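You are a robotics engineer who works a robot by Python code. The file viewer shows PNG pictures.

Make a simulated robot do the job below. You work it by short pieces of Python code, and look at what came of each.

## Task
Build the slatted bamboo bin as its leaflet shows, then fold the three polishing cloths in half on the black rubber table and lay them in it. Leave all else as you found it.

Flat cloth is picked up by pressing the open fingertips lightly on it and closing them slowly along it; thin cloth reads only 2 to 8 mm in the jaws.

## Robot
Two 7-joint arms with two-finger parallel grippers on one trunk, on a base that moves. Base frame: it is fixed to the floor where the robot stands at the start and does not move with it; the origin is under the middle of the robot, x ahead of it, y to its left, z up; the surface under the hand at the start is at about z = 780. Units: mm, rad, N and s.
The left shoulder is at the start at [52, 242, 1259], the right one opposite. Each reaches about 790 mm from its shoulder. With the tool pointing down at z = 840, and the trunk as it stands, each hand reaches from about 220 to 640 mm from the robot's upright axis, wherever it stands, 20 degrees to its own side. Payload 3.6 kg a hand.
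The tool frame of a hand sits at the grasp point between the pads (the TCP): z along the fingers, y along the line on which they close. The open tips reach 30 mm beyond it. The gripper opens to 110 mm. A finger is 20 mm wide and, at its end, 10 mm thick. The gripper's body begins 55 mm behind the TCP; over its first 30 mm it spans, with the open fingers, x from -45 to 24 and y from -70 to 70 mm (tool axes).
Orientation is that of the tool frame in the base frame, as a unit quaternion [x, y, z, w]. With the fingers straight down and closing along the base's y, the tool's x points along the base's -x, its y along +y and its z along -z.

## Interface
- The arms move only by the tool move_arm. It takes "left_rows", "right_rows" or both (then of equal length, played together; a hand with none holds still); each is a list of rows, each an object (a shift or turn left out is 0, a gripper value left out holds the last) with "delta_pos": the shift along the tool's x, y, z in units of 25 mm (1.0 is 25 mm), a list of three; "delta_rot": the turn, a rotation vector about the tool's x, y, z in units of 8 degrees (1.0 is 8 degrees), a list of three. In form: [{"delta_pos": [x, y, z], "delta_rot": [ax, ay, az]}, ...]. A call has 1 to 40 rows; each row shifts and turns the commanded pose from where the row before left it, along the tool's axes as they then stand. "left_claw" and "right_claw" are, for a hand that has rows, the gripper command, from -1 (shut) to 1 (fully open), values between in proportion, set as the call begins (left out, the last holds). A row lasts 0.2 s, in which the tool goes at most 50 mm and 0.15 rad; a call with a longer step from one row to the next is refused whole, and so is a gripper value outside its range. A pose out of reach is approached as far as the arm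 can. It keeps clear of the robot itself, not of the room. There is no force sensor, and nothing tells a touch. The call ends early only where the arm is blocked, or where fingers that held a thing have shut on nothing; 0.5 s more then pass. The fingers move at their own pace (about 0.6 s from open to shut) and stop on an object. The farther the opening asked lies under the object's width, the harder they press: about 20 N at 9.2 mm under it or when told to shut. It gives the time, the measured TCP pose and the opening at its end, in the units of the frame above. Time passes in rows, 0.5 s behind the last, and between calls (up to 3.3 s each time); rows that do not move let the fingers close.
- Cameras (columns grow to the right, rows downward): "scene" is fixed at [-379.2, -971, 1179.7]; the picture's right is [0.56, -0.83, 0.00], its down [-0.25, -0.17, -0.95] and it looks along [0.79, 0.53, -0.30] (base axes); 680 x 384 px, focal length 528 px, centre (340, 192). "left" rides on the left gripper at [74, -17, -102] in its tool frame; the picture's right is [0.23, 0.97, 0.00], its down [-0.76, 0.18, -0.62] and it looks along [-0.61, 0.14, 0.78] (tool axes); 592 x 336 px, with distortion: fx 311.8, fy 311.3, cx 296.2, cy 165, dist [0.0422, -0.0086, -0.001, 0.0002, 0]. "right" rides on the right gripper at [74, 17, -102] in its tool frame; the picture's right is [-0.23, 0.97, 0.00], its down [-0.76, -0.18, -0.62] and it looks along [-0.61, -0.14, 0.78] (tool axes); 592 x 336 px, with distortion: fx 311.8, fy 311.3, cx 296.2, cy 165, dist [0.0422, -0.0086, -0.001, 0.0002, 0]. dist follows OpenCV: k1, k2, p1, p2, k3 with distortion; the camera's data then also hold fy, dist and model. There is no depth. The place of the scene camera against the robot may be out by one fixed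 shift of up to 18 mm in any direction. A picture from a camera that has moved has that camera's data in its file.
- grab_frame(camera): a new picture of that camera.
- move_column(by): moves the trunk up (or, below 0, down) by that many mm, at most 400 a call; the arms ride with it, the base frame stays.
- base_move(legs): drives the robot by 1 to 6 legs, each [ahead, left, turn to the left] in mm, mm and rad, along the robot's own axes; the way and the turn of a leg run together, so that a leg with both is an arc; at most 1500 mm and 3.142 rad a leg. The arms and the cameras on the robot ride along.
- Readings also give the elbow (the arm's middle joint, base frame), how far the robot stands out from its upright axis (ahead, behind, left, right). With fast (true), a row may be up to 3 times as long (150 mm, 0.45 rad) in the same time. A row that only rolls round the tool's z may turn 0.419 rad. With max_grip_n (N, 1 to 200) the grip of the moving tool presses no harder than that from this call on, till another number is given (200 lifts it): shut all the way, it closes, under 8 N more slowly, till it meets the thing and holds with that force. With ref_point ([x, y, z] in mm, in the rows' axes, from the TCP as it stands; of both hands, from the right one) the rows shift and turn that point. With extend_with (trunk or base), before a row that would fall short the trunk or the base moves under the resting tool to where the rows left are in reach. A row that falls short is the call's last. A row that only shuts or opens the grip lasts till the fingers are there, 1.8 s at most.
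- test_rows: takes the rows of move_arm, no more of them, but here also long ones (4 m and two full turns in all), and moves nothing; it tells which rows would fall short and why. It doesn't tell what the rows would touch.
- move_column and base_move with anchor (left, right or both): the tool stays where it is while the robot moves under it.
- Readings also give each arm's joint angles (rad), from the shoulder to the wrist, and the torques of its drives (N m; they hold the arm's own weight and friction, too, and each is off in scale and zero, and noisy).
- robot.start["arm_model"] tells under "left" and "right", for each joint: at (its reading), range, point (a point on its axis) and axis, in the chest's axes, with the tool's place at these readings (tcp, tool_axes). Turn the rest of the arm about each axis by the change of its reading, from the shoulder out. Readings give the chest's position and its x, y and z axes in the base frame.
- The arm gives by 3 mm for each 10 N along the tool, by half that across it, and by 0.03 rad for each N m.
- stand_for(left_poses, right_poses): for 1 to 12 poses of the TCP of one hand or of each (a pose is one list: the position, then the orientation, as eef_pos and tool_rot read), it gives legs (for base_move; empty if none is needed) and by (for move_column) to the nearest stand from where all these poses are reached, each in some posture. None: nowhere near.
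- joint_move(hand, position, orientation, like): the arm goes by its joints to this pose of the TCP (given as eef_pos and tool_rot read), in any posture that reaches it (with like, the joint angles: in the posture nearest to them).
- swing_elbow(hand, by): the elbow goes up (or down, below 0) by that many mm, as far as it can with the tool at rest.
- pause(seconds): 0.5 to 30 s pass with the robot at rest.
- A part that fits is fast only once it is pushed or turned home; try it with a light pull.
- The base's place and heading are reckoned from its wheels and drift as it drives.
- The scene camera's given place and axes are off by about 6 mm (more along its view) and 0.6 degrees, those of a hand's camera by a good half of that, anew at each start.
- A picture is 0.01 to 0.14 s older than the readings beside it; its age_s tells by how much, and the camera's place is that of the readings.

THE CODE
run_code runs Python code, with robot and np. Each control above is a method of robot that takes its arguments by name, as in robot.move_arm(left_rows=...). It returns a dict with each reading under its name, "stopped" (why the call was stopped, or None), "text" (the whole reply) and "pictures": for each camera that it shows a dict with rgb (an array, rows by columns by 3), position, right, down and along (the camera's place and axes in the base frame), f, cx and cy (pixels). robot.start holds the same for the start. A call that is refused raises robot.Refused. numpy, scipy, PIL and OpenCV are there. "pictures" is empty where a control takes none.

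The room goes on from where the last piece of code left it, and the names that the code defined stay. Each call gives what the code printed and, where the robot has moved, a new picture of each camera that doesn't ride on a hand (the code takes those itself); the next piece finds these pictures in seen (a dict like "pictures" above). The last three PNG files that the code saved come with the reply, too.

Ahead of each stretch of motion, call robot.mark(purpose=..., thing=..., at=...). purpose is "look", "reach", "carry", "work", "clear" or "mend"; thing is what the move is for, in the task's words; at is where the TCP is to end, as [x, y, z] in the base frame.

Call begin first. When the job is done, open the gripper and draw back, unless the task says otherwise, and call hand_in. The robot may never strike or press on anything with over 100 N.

Request:
begin()

```text
The code runs in /workdir/runs/start0.
time_s: 0.0
left_eef_pos: [479.9, 410.4, 1031.4]
left_tool_rot: [0.001, 1.0, 0.002, 0.002]
left_finger_gap: 109.9
left_joint angles: [1.073, 1.051, -0.871, 1.6, 2.049, -2.175, 1.182]
left_joint torques: [13.13, 3.61, 6.88, 1.22, -0.13, 0.02, -0.15]
left_elbow: [208.0, 501.1, 1179.1]
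right_eef_pos: [358.6, -355.3, 983.8]
right_tool_rot: [-0.001, 1.0, 0.004, -0.003]
right_finger_gap: 109.9
right_joint angles: [0.278, 0.817, -0.084, 2.145, 2.829, 2.861, 2.375]
right_joint torques: [11.69, 7.08, 3.67, 2.39, 0.07, 0.1, -0.06]
right_elbow: [121.0, -468.0, 1053.0]
trunk travel left (down, up): [-374.0, 389.0]
robot x, y, heading: [0.7, -1.1, 0.001]
stands out: [540.0, 270.0, 570.0, 550.0]
chest position: [32.7, -0.1, 1260.8]
chest axes: [[0.996, 0.0, -0.0895], [0.0, 1.0, 0.0], [0.0895, 0.0, 0.996]]
at 0 s; pictures: scene
```

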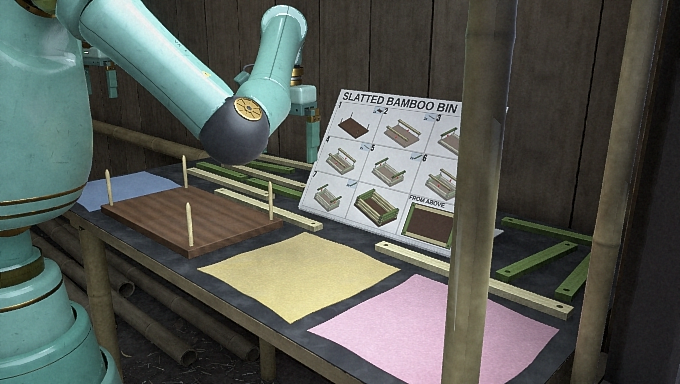

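```python
from PIL import Image
print(robot.start.keys())
print(robot.start['text'])
print(robot.start['arm_model'])
def save(p,name,s=2):
    im=Image.fromarray(p['rgb']); im=im.resize((im.width*s,im.height*s),Image.LANCZOS); im.save(name)
pics={}
for c in ['scene','left','right']:
    r=robot.grab_frame(camera=c)
    p=r['pictures'][c]; pics[c]=p
    print({k:v for k,v in p.items() if k!='rgb'})
    save(p,c+'.png',3 if c=='scene' else 2)
```

```text
dict_keys(['stopped', 'text', 'time_s', 'left_eef_pos', 'left_tool_rot', 'left_finger_gap', 'left_joint angles', 'left_joint torques', 'left_elbow', 'right_eef_pos', 'right_tool_rot', 'right_finger_gap', 'right_joint angles', 'right_joint torques', 'right_elbow', 'trunk travel left (down, up)', 'robot x, y, heading', 'stands out', 'chest position', 'chest axes', 'pictures', 'arm_model'])
time_s: 0.0
left_eef_pos: [479.9, 410.4, 1031.4]
left_tool_rot: [0.001, 1.0, 0.002, 0.002]
left_finger_gap: 109.9
left_joint angles: [1.073, 1.051, -0.871, 1.6, 2.049, -2.175, 1.182]
left_joint torques: [13.13, 3.61, 6.88, 1.22, -0.13, 0.02, -0.15]
left_elbow: [208.0, 501.1, 1179.1]
right_eef_pos: [358.6, -355.3, 983.8]
right_tool_rot: [-0.001, 1.0, 0.004, -0.003]
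right_finger_gap: 109.9
right_joint angles: [0.278, 0.817, -0.084, 2.145, 2.829, 2.861, 2.375]
right_joint torques: [11.69, 7.08, 3.67, 2.39, 0.07, 0.1, -0.06]
right_elbow: [121.0, -468.0, 1053.0]
trunk travel left (down, up): [-374.0, 389.0]
robot x, y, heading: [0.7, -1.1, 0.001]
stands out: [540.0, 270.0, 570.0, 550.0]
chest position: [32.7, -0.1, 1260.8]
chest axes: [[0.996, 0.0, -0.0895], [0.0, 1.0, 0.0], [0.0895, 0.0, 0.996]]
{'left': {'at': [1.07408, 1.05121, -0.87109, 1.60029, 2.04902, -2.17398, 1.18229], 'range': [[-1.15192, 2.96706], [-0.40143, 2.56563], [-2.56563, 2.56563], [0.03491, 2.51327], [-2.86234, 2.86234], [-2.86234, 2.86234], [-3.00197, 3.00197]], 'point': [[19.5, 173.7, 0.2], [19.5, 241.7, 0.2], [60.3, 322.9, -21.9], [181.7, 501.4, -66.2], [276.0, 489.0, -49.2], [447.8, 409.7, 1.1], [453.0, 409.9, -53.7]], 'axis': [[0.0, -1.0, 0.0], [0.4762, 0.0, 0.8793], [-0.4367, -0.868, 0.2364], [0.1273, -0.3198, -0.9389], [-0.8773, 0.4053, -0.257], [-0.8453, -0.3282, 0.4217], [-0.0936, -0.0037, 0.9956]], 'slides': [False, False, False, False, False, False, False], 'tcp': [465.6, 410.4, -188.1], 'tool_axes': [[-0.9956, 0.0019, -0.0936], [0.0016, 1.0, 0.0039], [0.0936, 0.0037, -0.9956]]}, 'right': {'at': [0.27663, 0.81769, -0.08412, 2.14449, 2.8297, 2.86042, 2.37609], 'range': [[-1.15192, 2.96706], [-0.40143, 2.56563], [-2.56563, 2.56563], [0.03491, 2.51327], [-2.86234, 2.86234], [-2.86234, 2.86234], [-3.00197, 3.00197]], 'point': [[19.5, -173.7, 0.2], [19.5, -241.7, 0.2], [37.0, -310.0, -61.4], [106.3, -467.7, -198.8], [192.4, -443.7, -162.1], [332.9, -356.7, -57.0], [337.6, -356.3, -111.8]], 'axis': [[0.0, -1.0, 0.0], [-0.9619, 0.0, -0.2736], [0.1871, -0.7295, -0.6579], [-0.1181, -0.6815, 0.7222], [0.7175, 0.4442, 0.5365], [0.6386, 0.6294, -0.4428], [0.0853, 0.0072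, -0.9963]], 'slides': [False, False, False, False, False, False, False], 'tcp': [349.1, -355.3, -246.3], 'tool_axes': [[-0.9964, -0.0025, -0.0853], [-0.0031, 1.0, 0.0069], [0.0853, 0.0072, -0.9963]]}}
{'position': array([-379.2, -971. , 1179.7]), 'right': array([ 0.5554, -0.8316,  0.    ]), 'down': array([-0.2473, -0.1652, -0.9547]), 'along': array([ 0.794 ,  0.5303, -0.2974]), 'f': 527.5, 'cx': 340.0, 'cy': 192.0, 'age_s': 0.101}
{'position': array([ 405.6,  393.1, 1132.7]), 'right': array([-0.2252,  0.9743,  0.0032]), 'down': array([0.7601, 0.1737, 0.6261]), 'along': array([ 0.6095,  0.1435, -0.7798]), 'f': 311.8, 'cx': 296.2, 'cy': 165.0, 'fy': 311.3, 'dist': array([ 0.0422, -0.0086, -0.001 ,  0.0002,  0.    ]), 'model': 'radial', 'age_s': 0.121}
{'position': array([ 285.6, -338.9, 1086.8]), 'right': array([0.2247, 0.9744, 0.0057]), 'down': array([ 0.7655, -0.1801,  0.6177]), 'along': array([ 0.6029, -0.1344, -0.7865]), 'f': 311.8, 'cx': 296.2, 'cy': 165.0, 'fy': 311.3, 'dist': array([ 0.0422, -0.0086, -0.001 ,  0.0002,  0.    ]), 'model': 'radial', 'age_s': 0.116}
at 0 s; pictures: left.png, right.png
```

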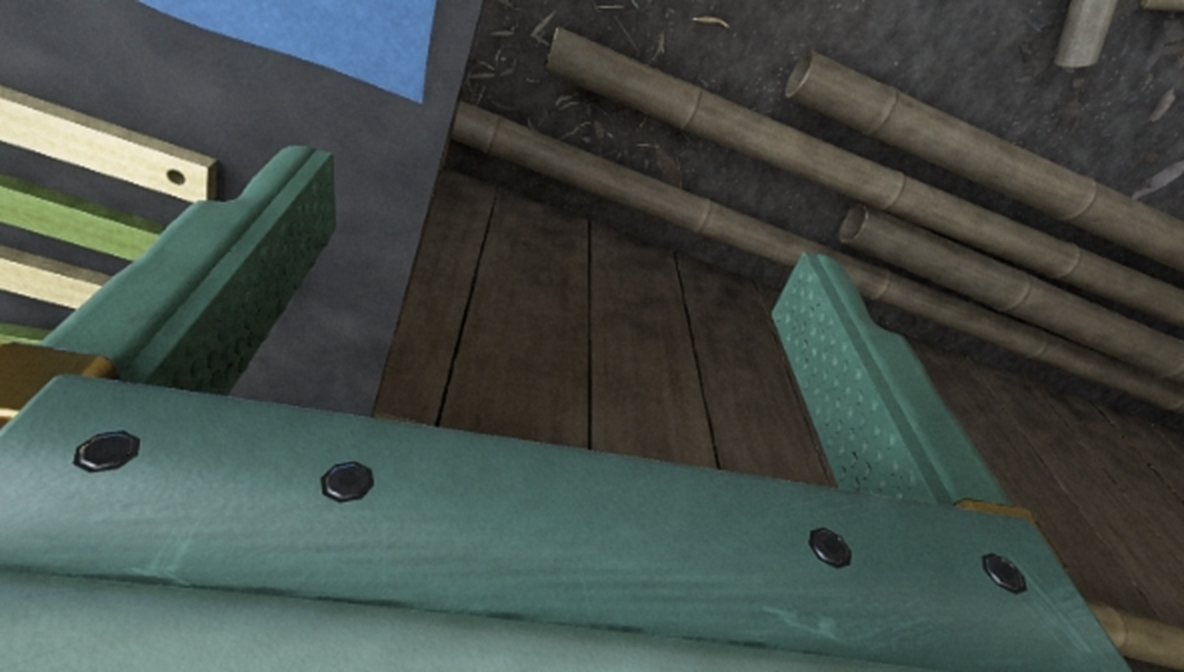

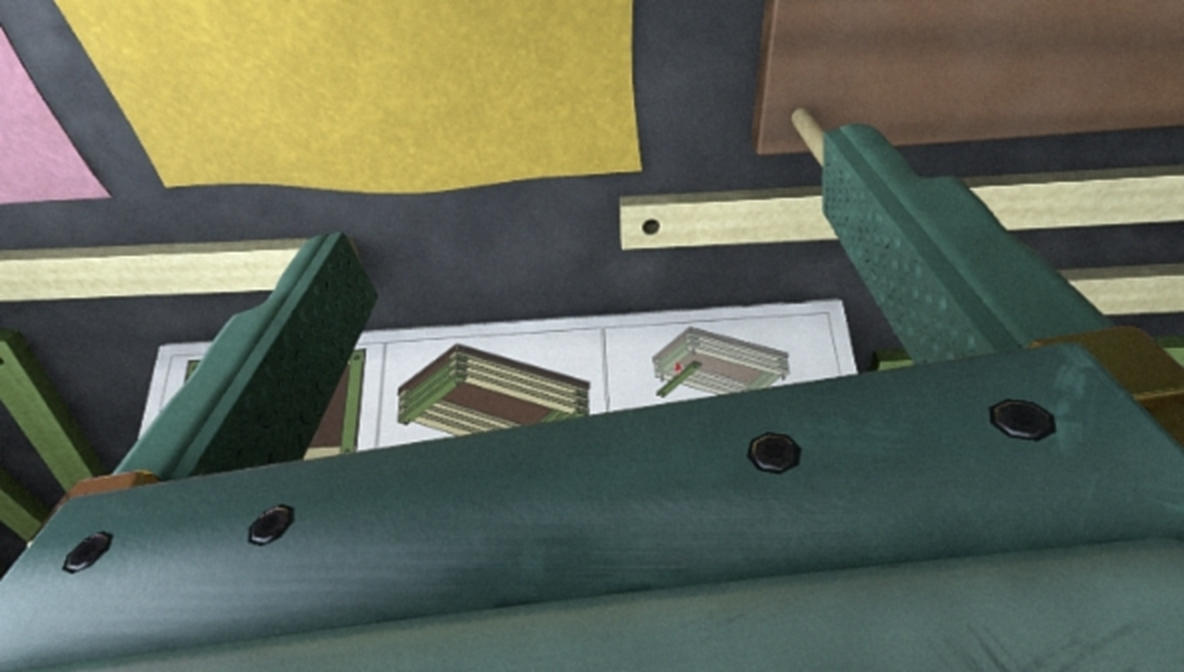

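View /workdir/runs/start0/scene.png

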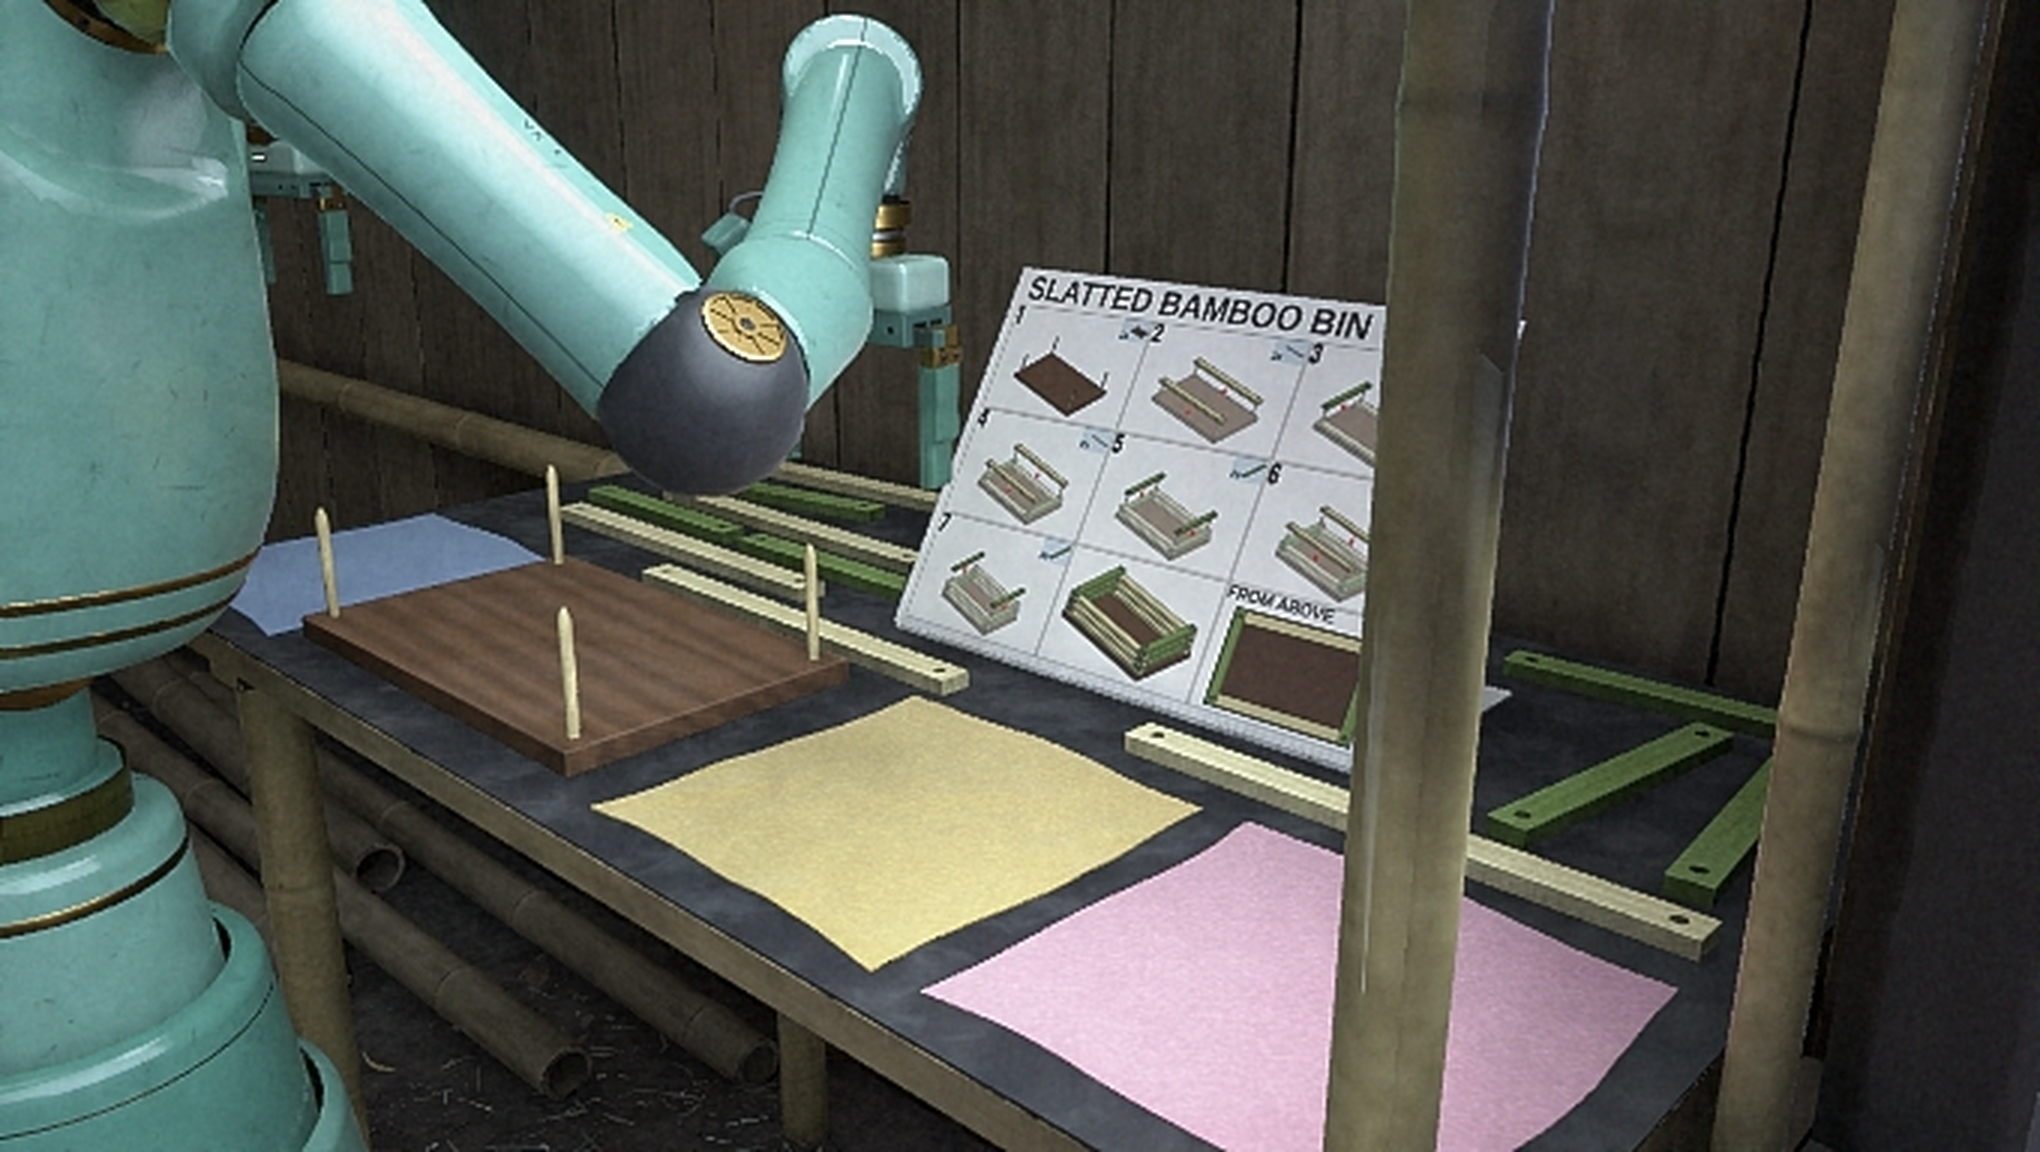

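```python
import cv2
from scipy.spatial.transform import Rotation as Rot
def grab(c,n=4):
    ps=[robot.grab_frame(camera=c)['pictures'][c] for _ in range(n)]
    p=dict(ps[-1]); p['rgb']=np.mean([q['rgb'].astype(float) for q in ps],0).round().astype(np.uint8)
    return p
def crop(p,box,s,name,gam=1.0):
    a=p['rgb']
    if gam!=1: a=(255*(a/255.)**gam).astype(np.uint8)
    im=Image.fromarray(a).crop(box); im=im.resize((im.width*s,im.height*s),Image.BICUBIC); im.save(name)
S0=grab('scene',12)
crop(S0,(290,80,520,270),7,'a.png')
crop(S0,(60,130,340,270),6,'b.png',0.8)
crop(S0,(360,190,640,384),6,'c.png',0.8)
def ray(p,u,v):
    if 'dist' in p:
        K=np.array([[p['f'],0,p['cx']],[0,p['fy'],p['cy']],[0,0,1]])
        x,y=cv2.undistortPoints(np.array([[[u,v]]],float),K,np.array(p['dist']))[0,0]
    else:
        x,y=(u-p['cx'])/p['f'],(v-p['cy'])/p['f']
    d=p['right']*x+p['down']*y+p['along']
    return np.array(p['position']),d/np.linalg.norm(d)
def onz(p,u,v,z):
    o,d=ray(p,u,v); return o+d*(z-o[2])/d[2]
def proj(p,X):
    X=np.atleast_2d(X)-p['position']
    c=np.stack([X@p['right'],X@p['down'],X@p['along']],1)
    if 'dist' in p:
        K=np.array([[p['f'],0,p['cx']],[0,p['fy'],p['cy']],[0,0,1]])
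        return cv2.projectPoints(c,np.zeros(3),np.zeros(3),K,np.array(p['dist']))[0][:,0]
    return c[:,:2]/c[:,2:]*p['f']+[p['cx'],p['cy']]
np.set_printoptions(precision=1,suppress=True)
for n,(u,v),z in [('base c',(568,775),780),('base l',(304,638),780),('base r',(846,682),780),('yel',(592,806),780),('yel',(914,697),780),('yel',(1202,808),780),('yel',(872,970),780),('pink',(920,992),780),('pink',(1248,823),780),('pink',(1678,990),780),('blue',(268,635),780),('blue',(432,515),780),('leaf',(895,628),780),('leaf',(1350,772),780),('table',(205,630),780),('table',(1190,1150),780),('table',(1720,1050),780),('tableback',(1500,640),780),('tableback',(1780,715),780)]:
    print(n,onz(S0,u/3,v/3,z))
```

```text
base c [ 199.4 -255.7  780. ]
base l [257.1 103.6 780. ]
base r [ 413.2 -295.5  780. ]
yel [ 177.8 -300.9  780. ]
yel [ 417.1 -352.3  780. ]
yel [ 371.7 -595.9  780. ]
yel [ 129.1 -547.5  780. ]
pink [ 126.6 -577.8  780. ]
pink [ 368.8 -626.6  780. ]
pink [ 322.3 -867.8  780. ]
blue [246.  132.5 780. ]
blue [536.7 326.  780. ]
leaf [ 522.9 -253.   780. ]
leaf [ 466.3 -647.5  780. ]
table [225.9 183.3 780. ]
table [  95.2 -734.4  780. ]
table [ 282.4 -893.6  780. ]
tableback [ 753.8 -648.2  780. ]
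tableback [ 710.1 -849.   780. ]
at 0 s; pictures: a.png, b.png, c.png
```

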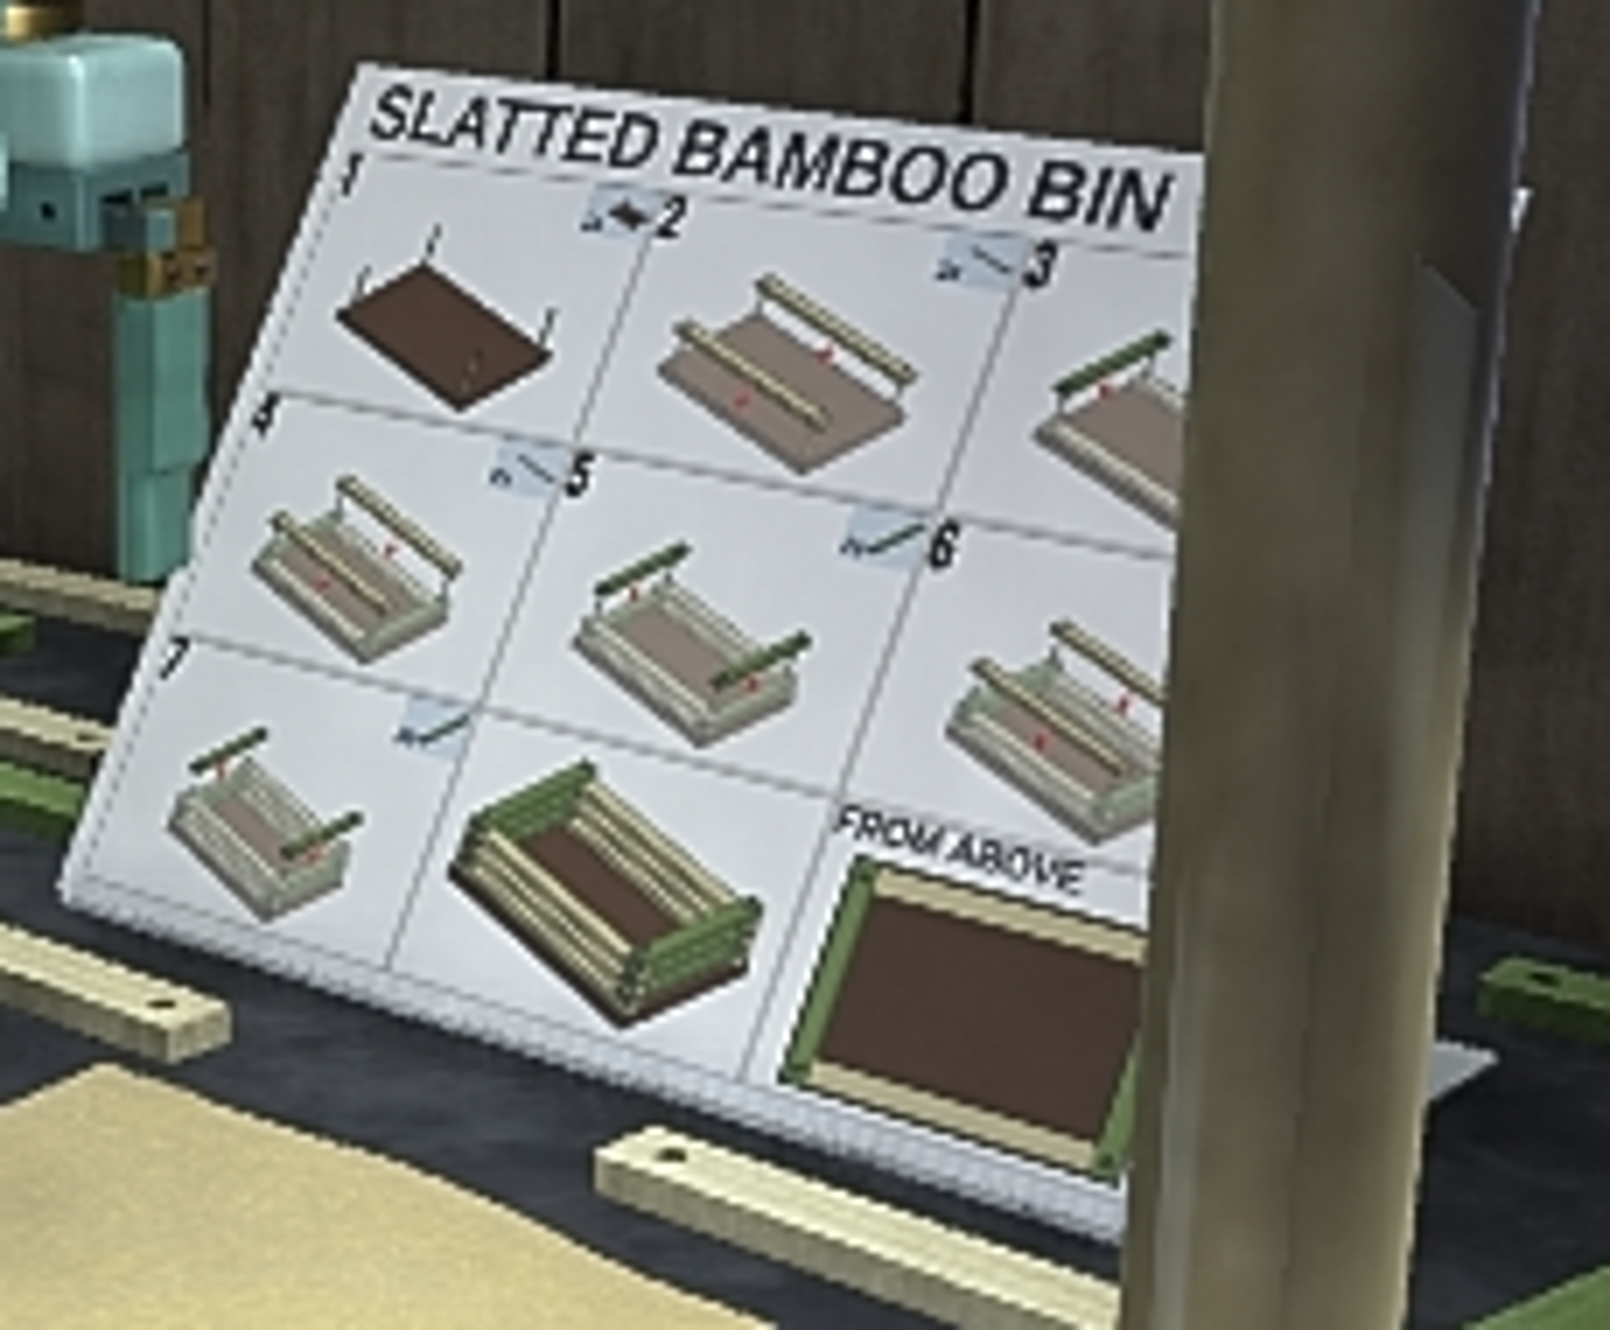

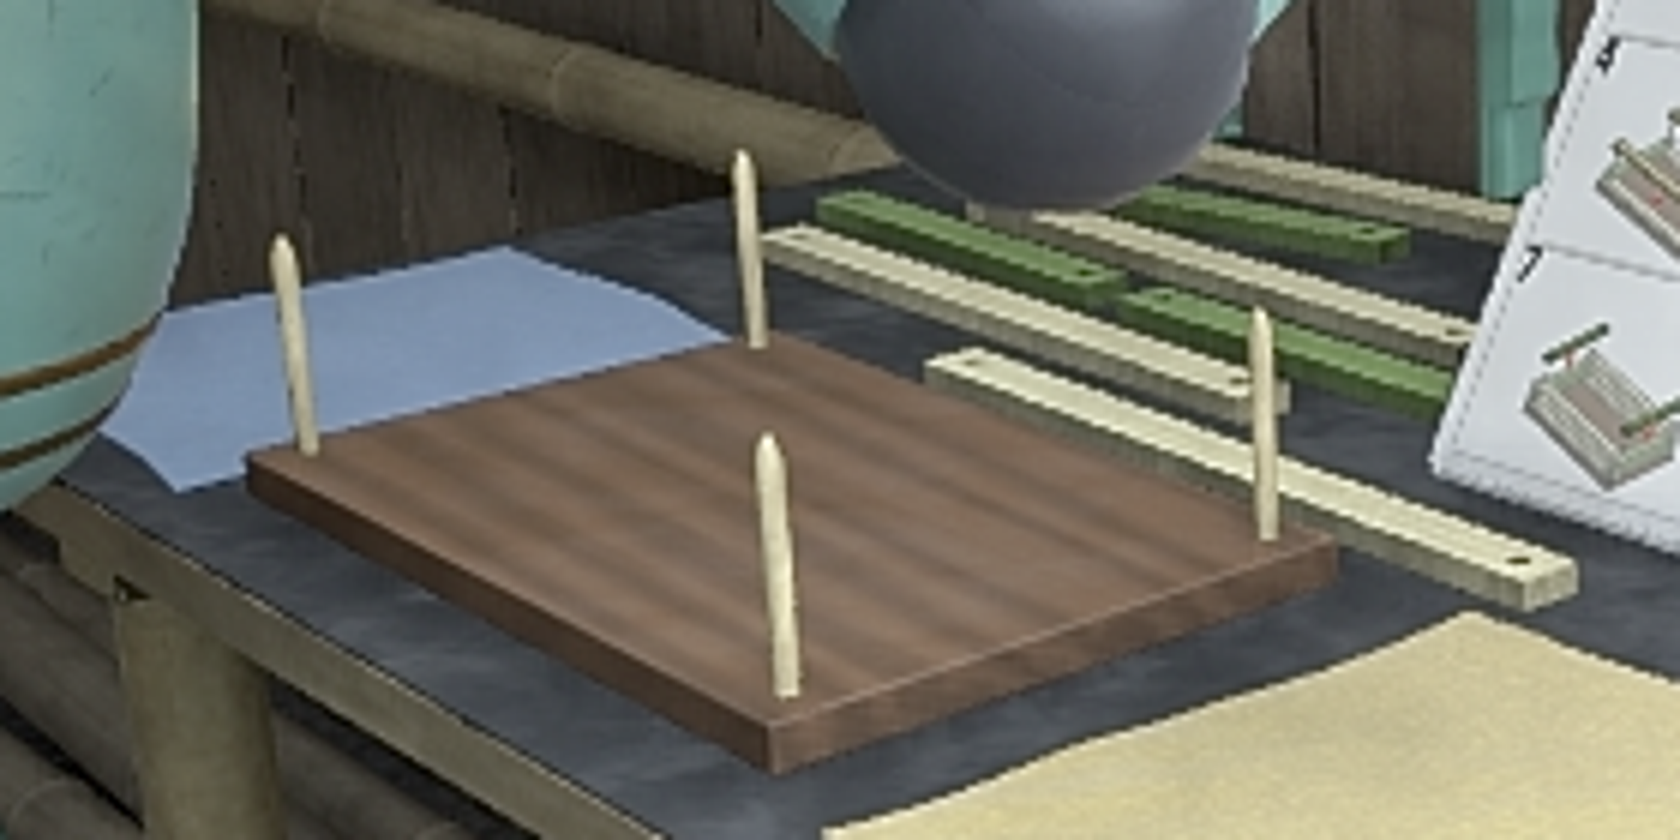

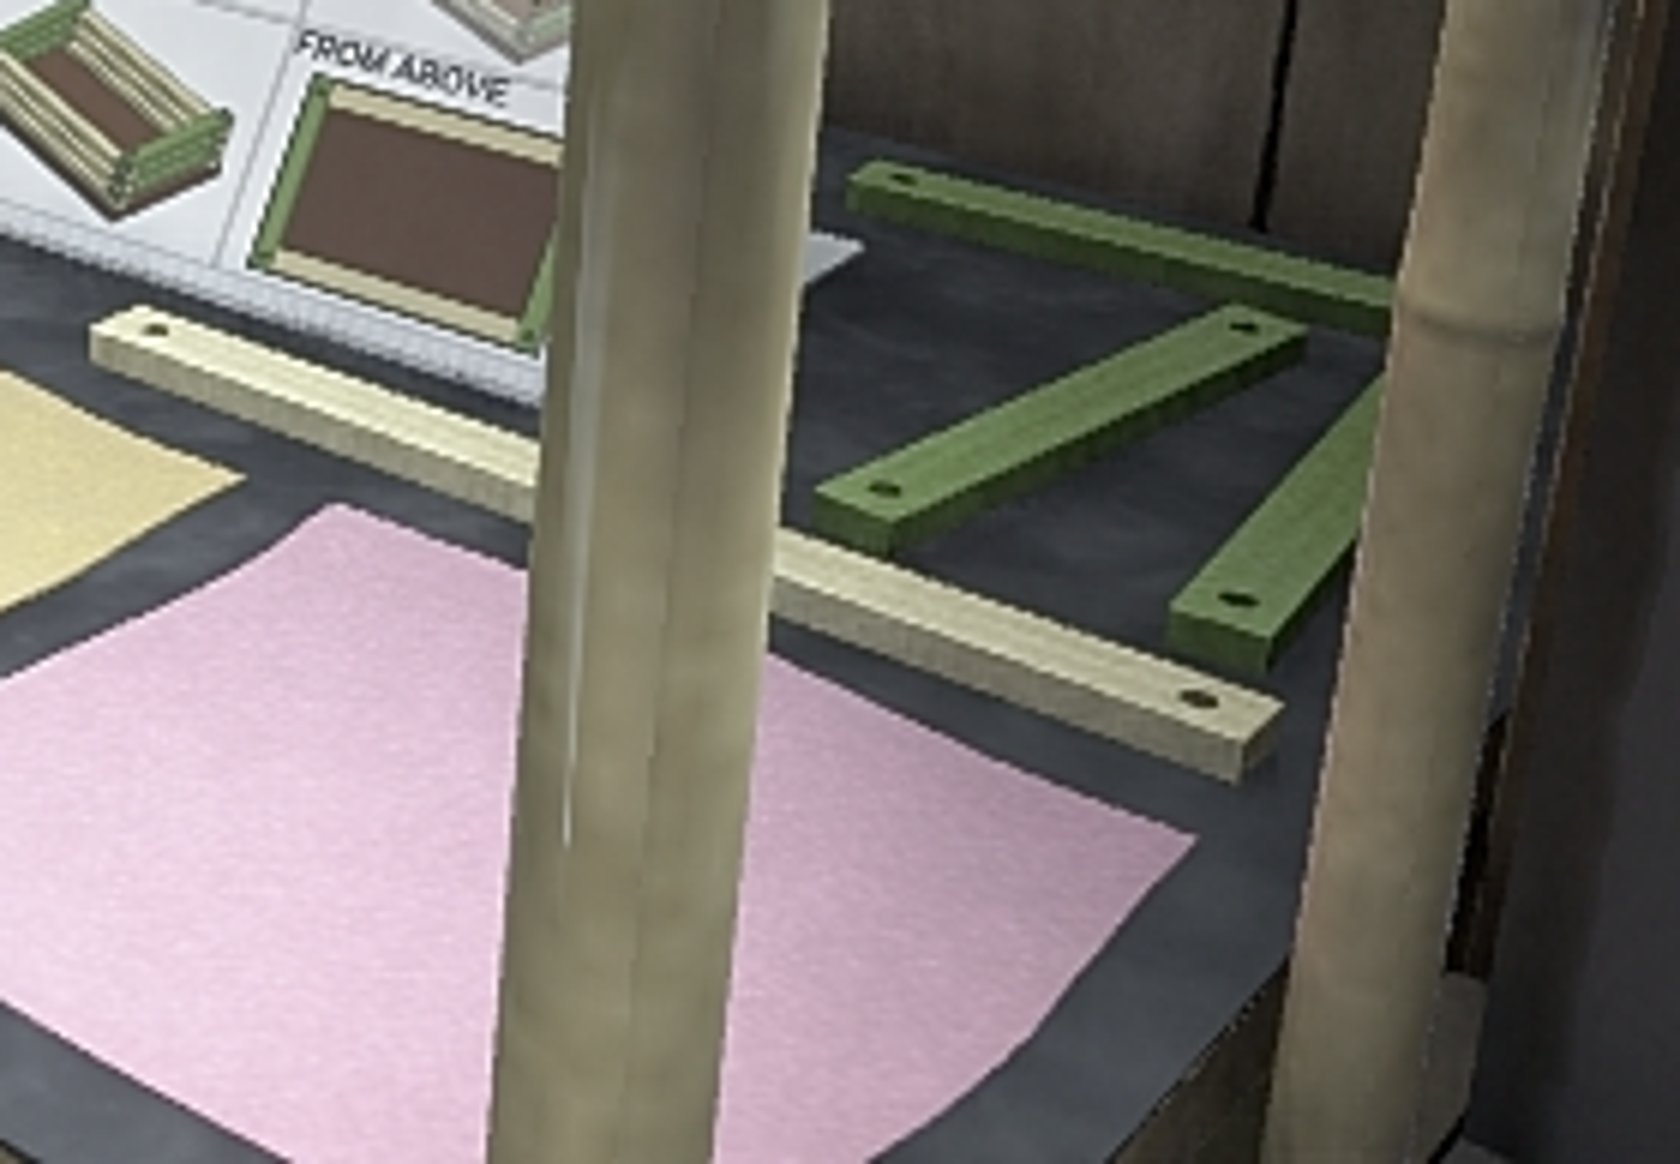

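```python
from PIL import ImageDraw
def topview(p,z,xr,yr,s=1.0,name=None,grid=100,gam=1.0,pts=None):
    # image: up = +x, left = +y
    xs=np.arange(xr[1],xr[0],-1/s); ys=np.arange(yr[1],yr[0],-1/s)
    Y,X=np.meshgrid(ys,xs)
    P=np.stack([X.ravel(),Y.ravel(),np.full(X.size,z)],1)-p['position']
    c=np.stack([P@p['right'],P@p['down'],P@p['along']],1)
    x=c[:,0]/c[:,2]; y=c[:,1]/c[:,2]; bad=c[:,2]<=1
    if 'dist' in p:
        k1,k2,p1,p2,k3=p['dist']; r2=x*x+y*y; bad|=r2>2
        f=1+k1*r2+k2*r2*r2
        x,y=x*f+2*p1*x*y+p2*(r2+2*x*x), y*f+p1*(r2+2*y*y)+2*p2*x*y
    u=x*p['f']+p['cx']; v=y*p.get('fy',p['f'])+p['cy']; u[bad]=-100
    a=p['rgb']
    if gam!=1: a=(255*(a/255.)**gam).astype(np.uint8)
    o=cv2.remap(a,u.reshape(X.shape).astype(np.float32),v.reshape(X.shape).astype(np.float32),cv2.INTER_CUBIC)
    im=Image.fromarray(o)
    if name:
        d=ImageDraw.Draw(im)
        if grid:
            for gx in np.arange(np.ceil(xr[0]/grid)*grid,xr[1],grid):
                d.line([(0,(xr[1]-gx)*s),(im.width,(xr[1]-gx)*s)],fill=(255,80,80)); d.text((2,(xr[1]-gx)*s),str(int(gx)),fill=(255,255,0))
            for gy in np.arange(np.ceil(yr[0]/grid)*grid,yr[1],grid):
                d.line([((yr[1]-gy)*s,0),((yr[1]-gy)*s,im.height)],fill=(255,80,80)); d.text(((yr[1]-gy)*s+2,2),str(int(gy)),fill=(255,255,0))
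        for q in (pts if pts is not None else []):
            u0,v0=(yr[1]-q[1])*s,(xr[1]-q[0])*s; d.ellipse([u0-3,v0-3,u0+3,v0+3],outline=(0,255,255))
        im.save(name)
    return o
topview(S0,792,(0,1000),(-1000,500),1.2,'a.png',gam=0.8)
L0=grab('left');R0=grab('right')
topview(R0,792,(250,750),(-800,0),1.8,'b.png')
topview(L0,792,(350,850),(100,600),1.8,'c.png')
```

```text
at 0 s; pictures: a.png, b.png, c.png
```

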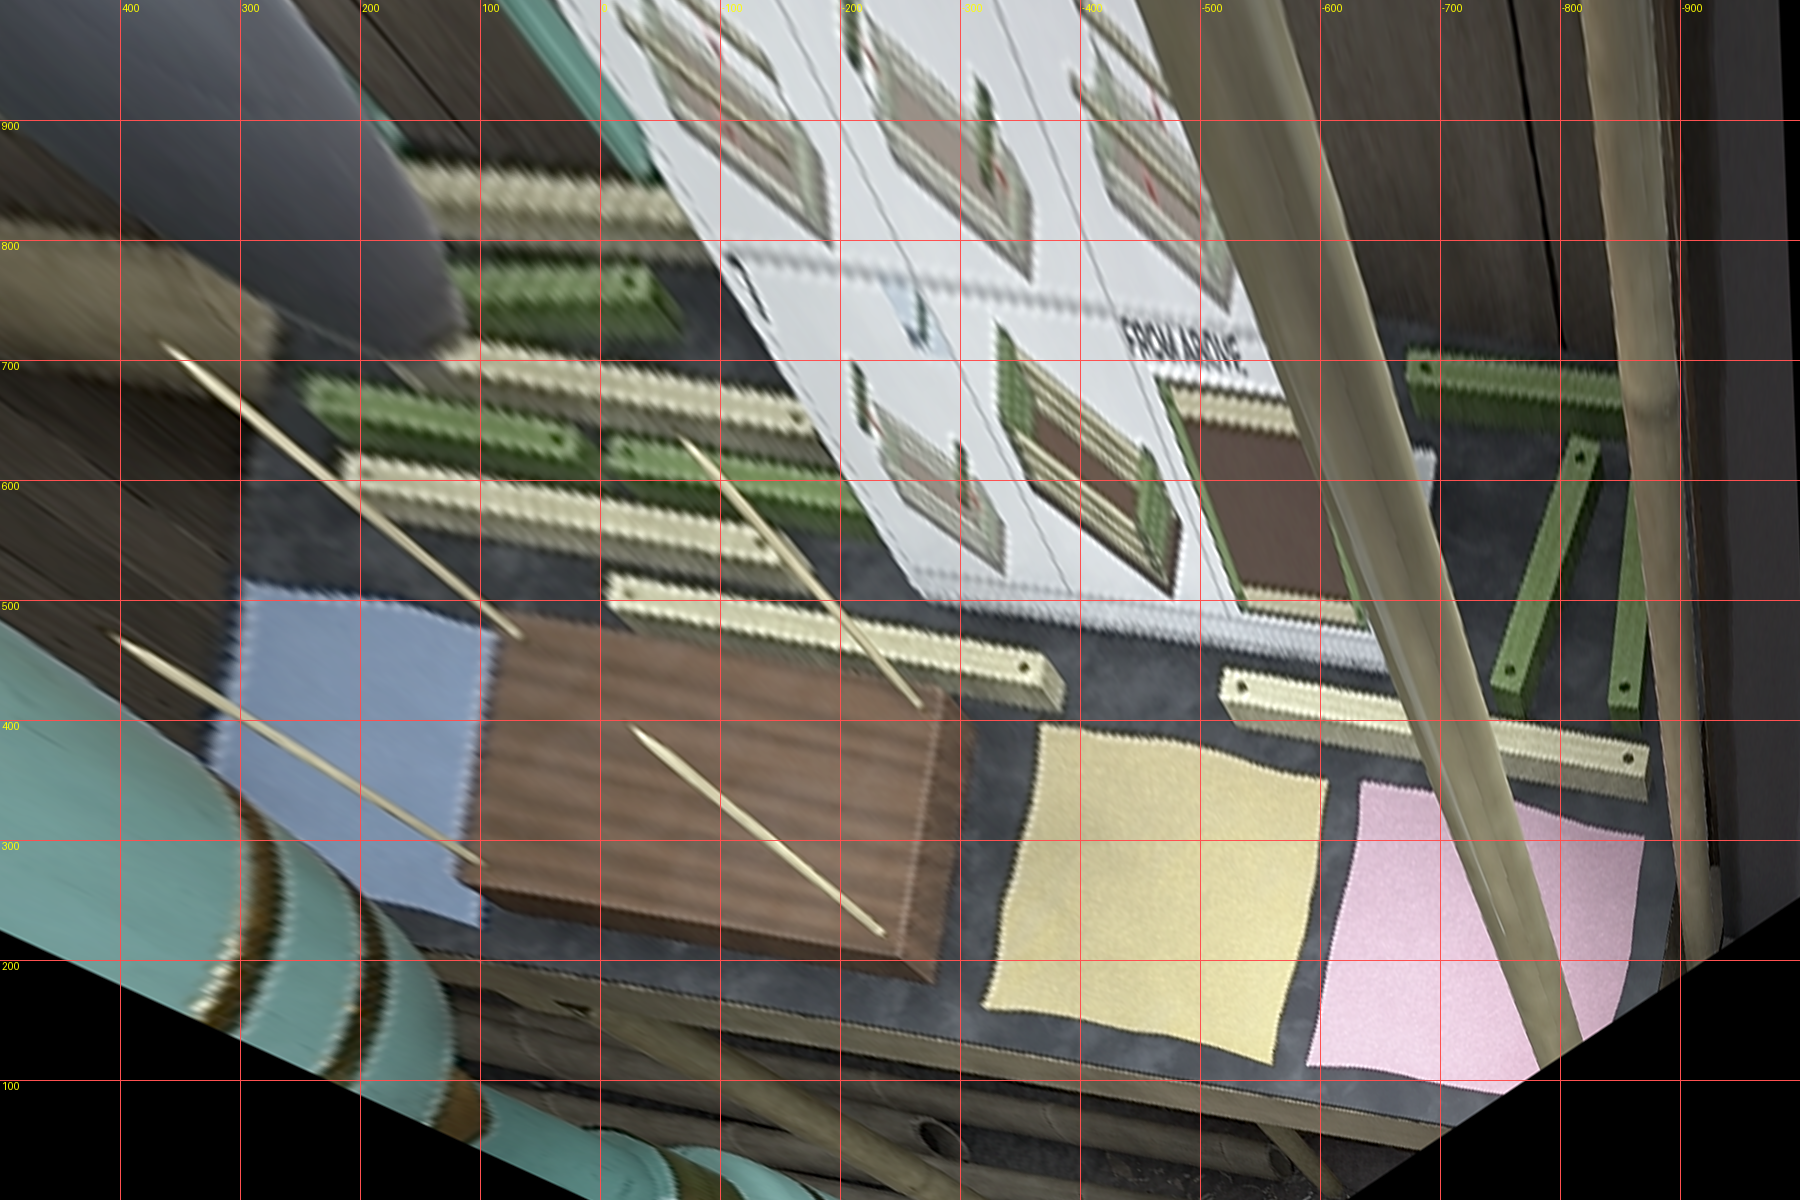

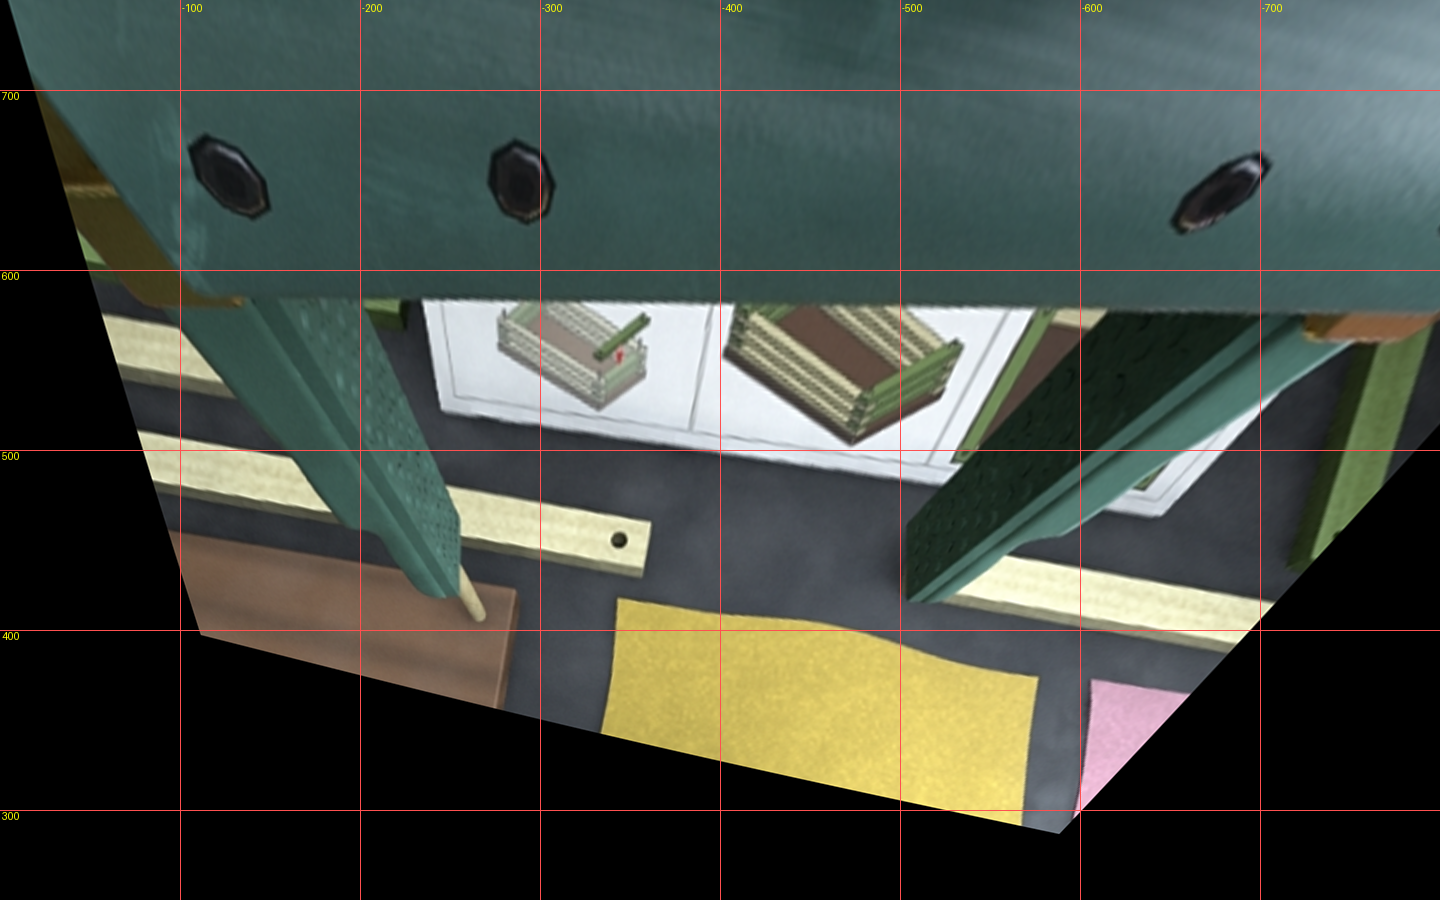

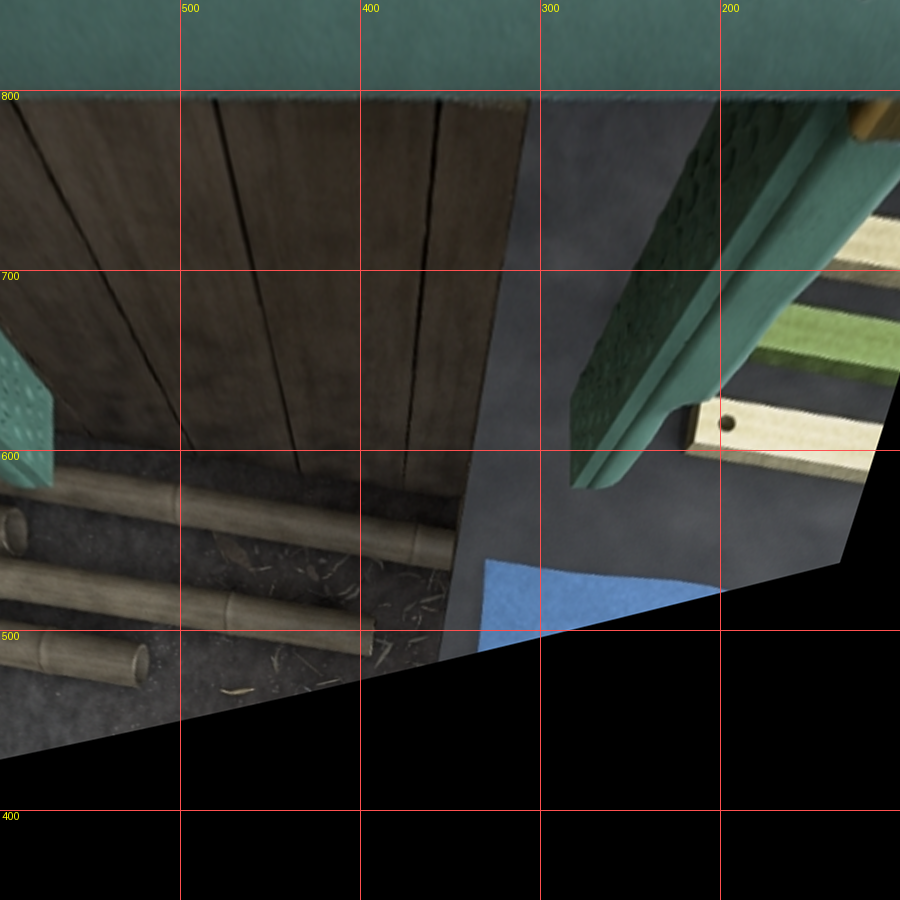

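```python
TH=np.radians(-9.2)
U=np.array([np.cos(TH),np.sin(TH),0]);W=np.array([-np.sin(TH),np.cos(TH),0]);Z=np.array([0,0,1.])
def uw(p): return np.array([p@U,p@W,p[2]])
def xy(u,w,z): return U*u+W*w+Z*z
for u,v in [(440,172),(590,222),(680,255),(770,290),(920,350),(1180,430)]:
    print('wall foot',uw(onz(L0,u/2,v/2,0)))
def Rdown(yaw):
    # yaw 0: tool x = -x, y=+y, z=-z
    return Rot.from_euler('z',yaw)*Rot.from_quat([0,1,0,0])
def pose(p,yawdeg): return list(map(float,p))+list(map(float,Rdown(np.radians(yawdeg)).as_quat()))
T=-9.2
tests={
 'L4 left':(dict(left_poses=[pose(xy(820,130,812),T-90)])),
 'L4 left b':(dict(left_poses=[pose(xy(820,130,812),T+90)])),
 'G3 left':(dict(left_poses=[pose(xy(745,189,812),T-90)])),
 'L3 left':(dict(left_poses=[pose(xy(678,97,812),T-90)])),
 'L2 left':(dict(left_poses=[pose(xy(571,121,812),T-90)])),
 'G6':(dict(right_poses=[pose(xy(797,-653,812),T+90)])),
 'G5':(dict(right_poses=[pose(xy(649,-773,812),T)])),
 'L5':(dict(right_poses=[pose(xy(503,-619,812),T+90)])),
 'bin':dict(left_poses=[pose(xy(250,-35,830),T-90),pose(xy(440,-35,830),T-90),pose(xy(345,131,830),T)],right_poses=[pose(xy(250,-35,830),T+90),pose(xy(440,-35,830),T+90),pose(xy(345,-201,830),T)]),
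}
for k,v in tests.items():
    try:
        r=robot.stand_for(**v); print(k,r['text'])
    except Exception as e: print(k,'ERR',e)
crop(S0,(180,140,320,200),12,'a.png',0.7)
```

```text
wall foot [926.9 380.7   0. ]
wall foot [917.8 688.6   0. ]
wall foot [919.2 895.2   0. ]
wall foot [ 925.7 1121.     0. ]
wall foot [ 943.3 1542.9    0. ]
wall foot [ 915.3 2341.7    0. ]
L4 left legs: [[75.0, -75.0, 0.0], [0.0, 0.0, -1.047]]
by: -100.0
L4 left b legs: [[75.0, -75.0, 0.0], [0.0, 0.0, -1.047]]
by: -100.0
G3 left legs: [[75.0, -75.0, 0.0], [0.0, 0.0, -1.047]]
by: -100.0
L3 left legs: [[75.0, -75.0, 0.0], [0.0, 0.0, -0.524]]
by: -100.0
L2 left legs: []
by: -300.0
G6 legs: [[0.0, -450.0, 0.0], [0.0, 0.0, 0.524]]
by: -100.0
G5 legs: [[0.0, -450.0, 0.0], [0.0, 0.0, 0.262]]
by: -100.0
L5 legs: [[75.0, -75.0, 0.0]]
by: -100.0
bin legs: [[0.0, -150.0, 0.0]]
by: -100.0
at 0 s; pictures: scene, a.png
```

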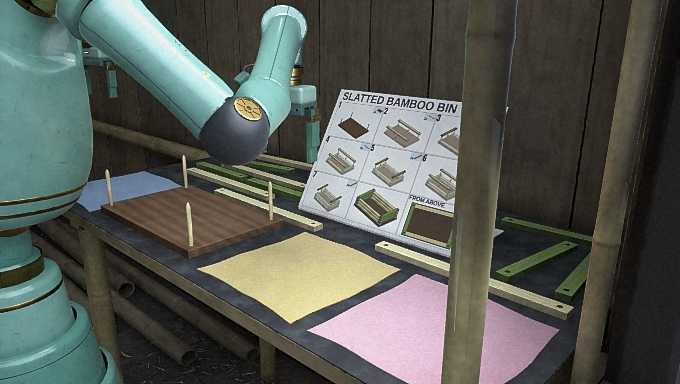

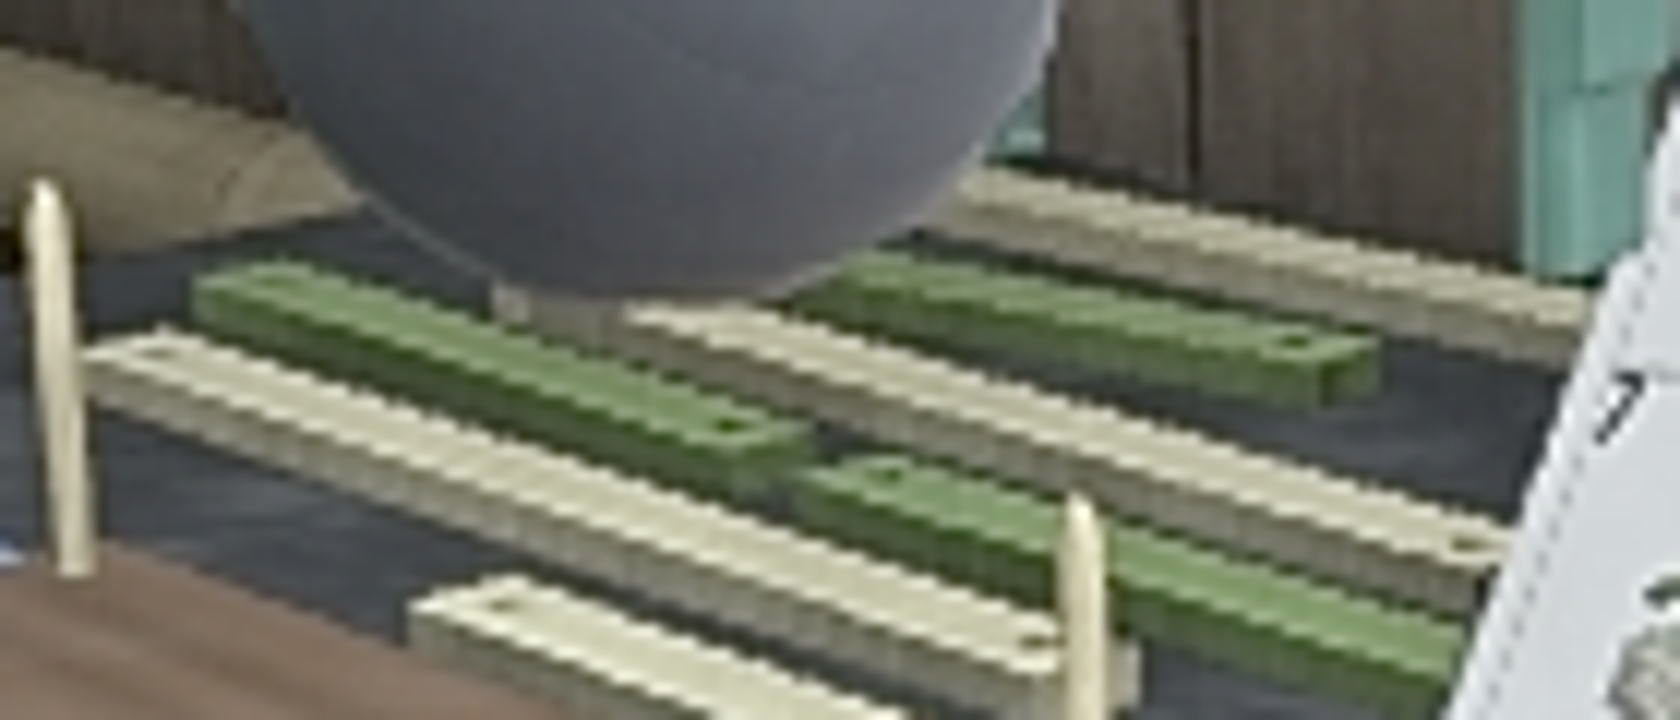

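```python
ST=dict(robot.start)
def cur(h): return np.array(ST[h+'_eef_pos'],float),Rot.from_quat(ST[h+'_tool_rot'])
def row(p0,R0,p1,R1):
    return dict(delta_pos=list(map(float,R0.inv().apply(p1-p0)/25)),delta_rot=list(map(float,np.degrees((R0.inv()*R1).as_rotvec())/8)))
def test(h,p,R):
    p0,R0=cur(h)
    return robot.test_rows(**{h+'_rows':[row(p0,R0,np.array(p,float),R)]})
for x in [560,590,620,650,680,720,760,800]:
    r=test('left',[x,242,812],Rdown(np.radians(-90)))
    print(x,r['text'])
print(r.keys())
```

```text
560 every row is in reach
590 every row is in reach
620 left hand would fall short: row 1 (row 1: the arm is stretched; short by 29.0 mm and 0.14 rad; the last pose is in reach with the trunk moved by -100.0 mm; with extend_with the robot looks for a place from which the rows are in reach)
650 left hand would fall short: row 1 (row 1: the arm is stretched; short by 65.0 mm and 0.297 rad; the last pose is in reach with the trunk moved by -150.0 mm; with extend_with the robot looks for a place from which the rows are in reach)
680 left hand would fall short: row 1 (row 1: the arm is stretched; short by 99.0 mm and 0.454 rad; the last pose is in reach with the trunk moved by -250.0 mm; with extend_with the robot looks for a place from which the rows are in reach)
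720 left hand would fall short: row 1 (row 1: the arm is stretched; short by 142.0 mm and 0.611 rad; the last pose is in reach with the trunk moved by -300.0 mm; with extend_with the robot looks for a place from which the rows are in reach)
760 left hand would fall short: row 1 (row 1: the arm is stretched; short by 184.0 mm and 0.733 rad; the last pose is in reach with the trunk moved by -300.0 mm; with extend_with the robot looks for a place from which the rows are in reach)
800 left hand would fall short: row 1 (row 1: the arm is stretched; short by 222.0 mm and 0.82 rad; no clear posture reaches the last pose from here; it does with the base 100.0 mm ahead and 0.0 to the left and the trunk moved by -300.0; with extend_with the robot looks for a place from which the rows are in reach)
dict_keys(['stopped', 'text', 'left hand would fall short', 'pictures'])
at 0 s; pictures: scene
```

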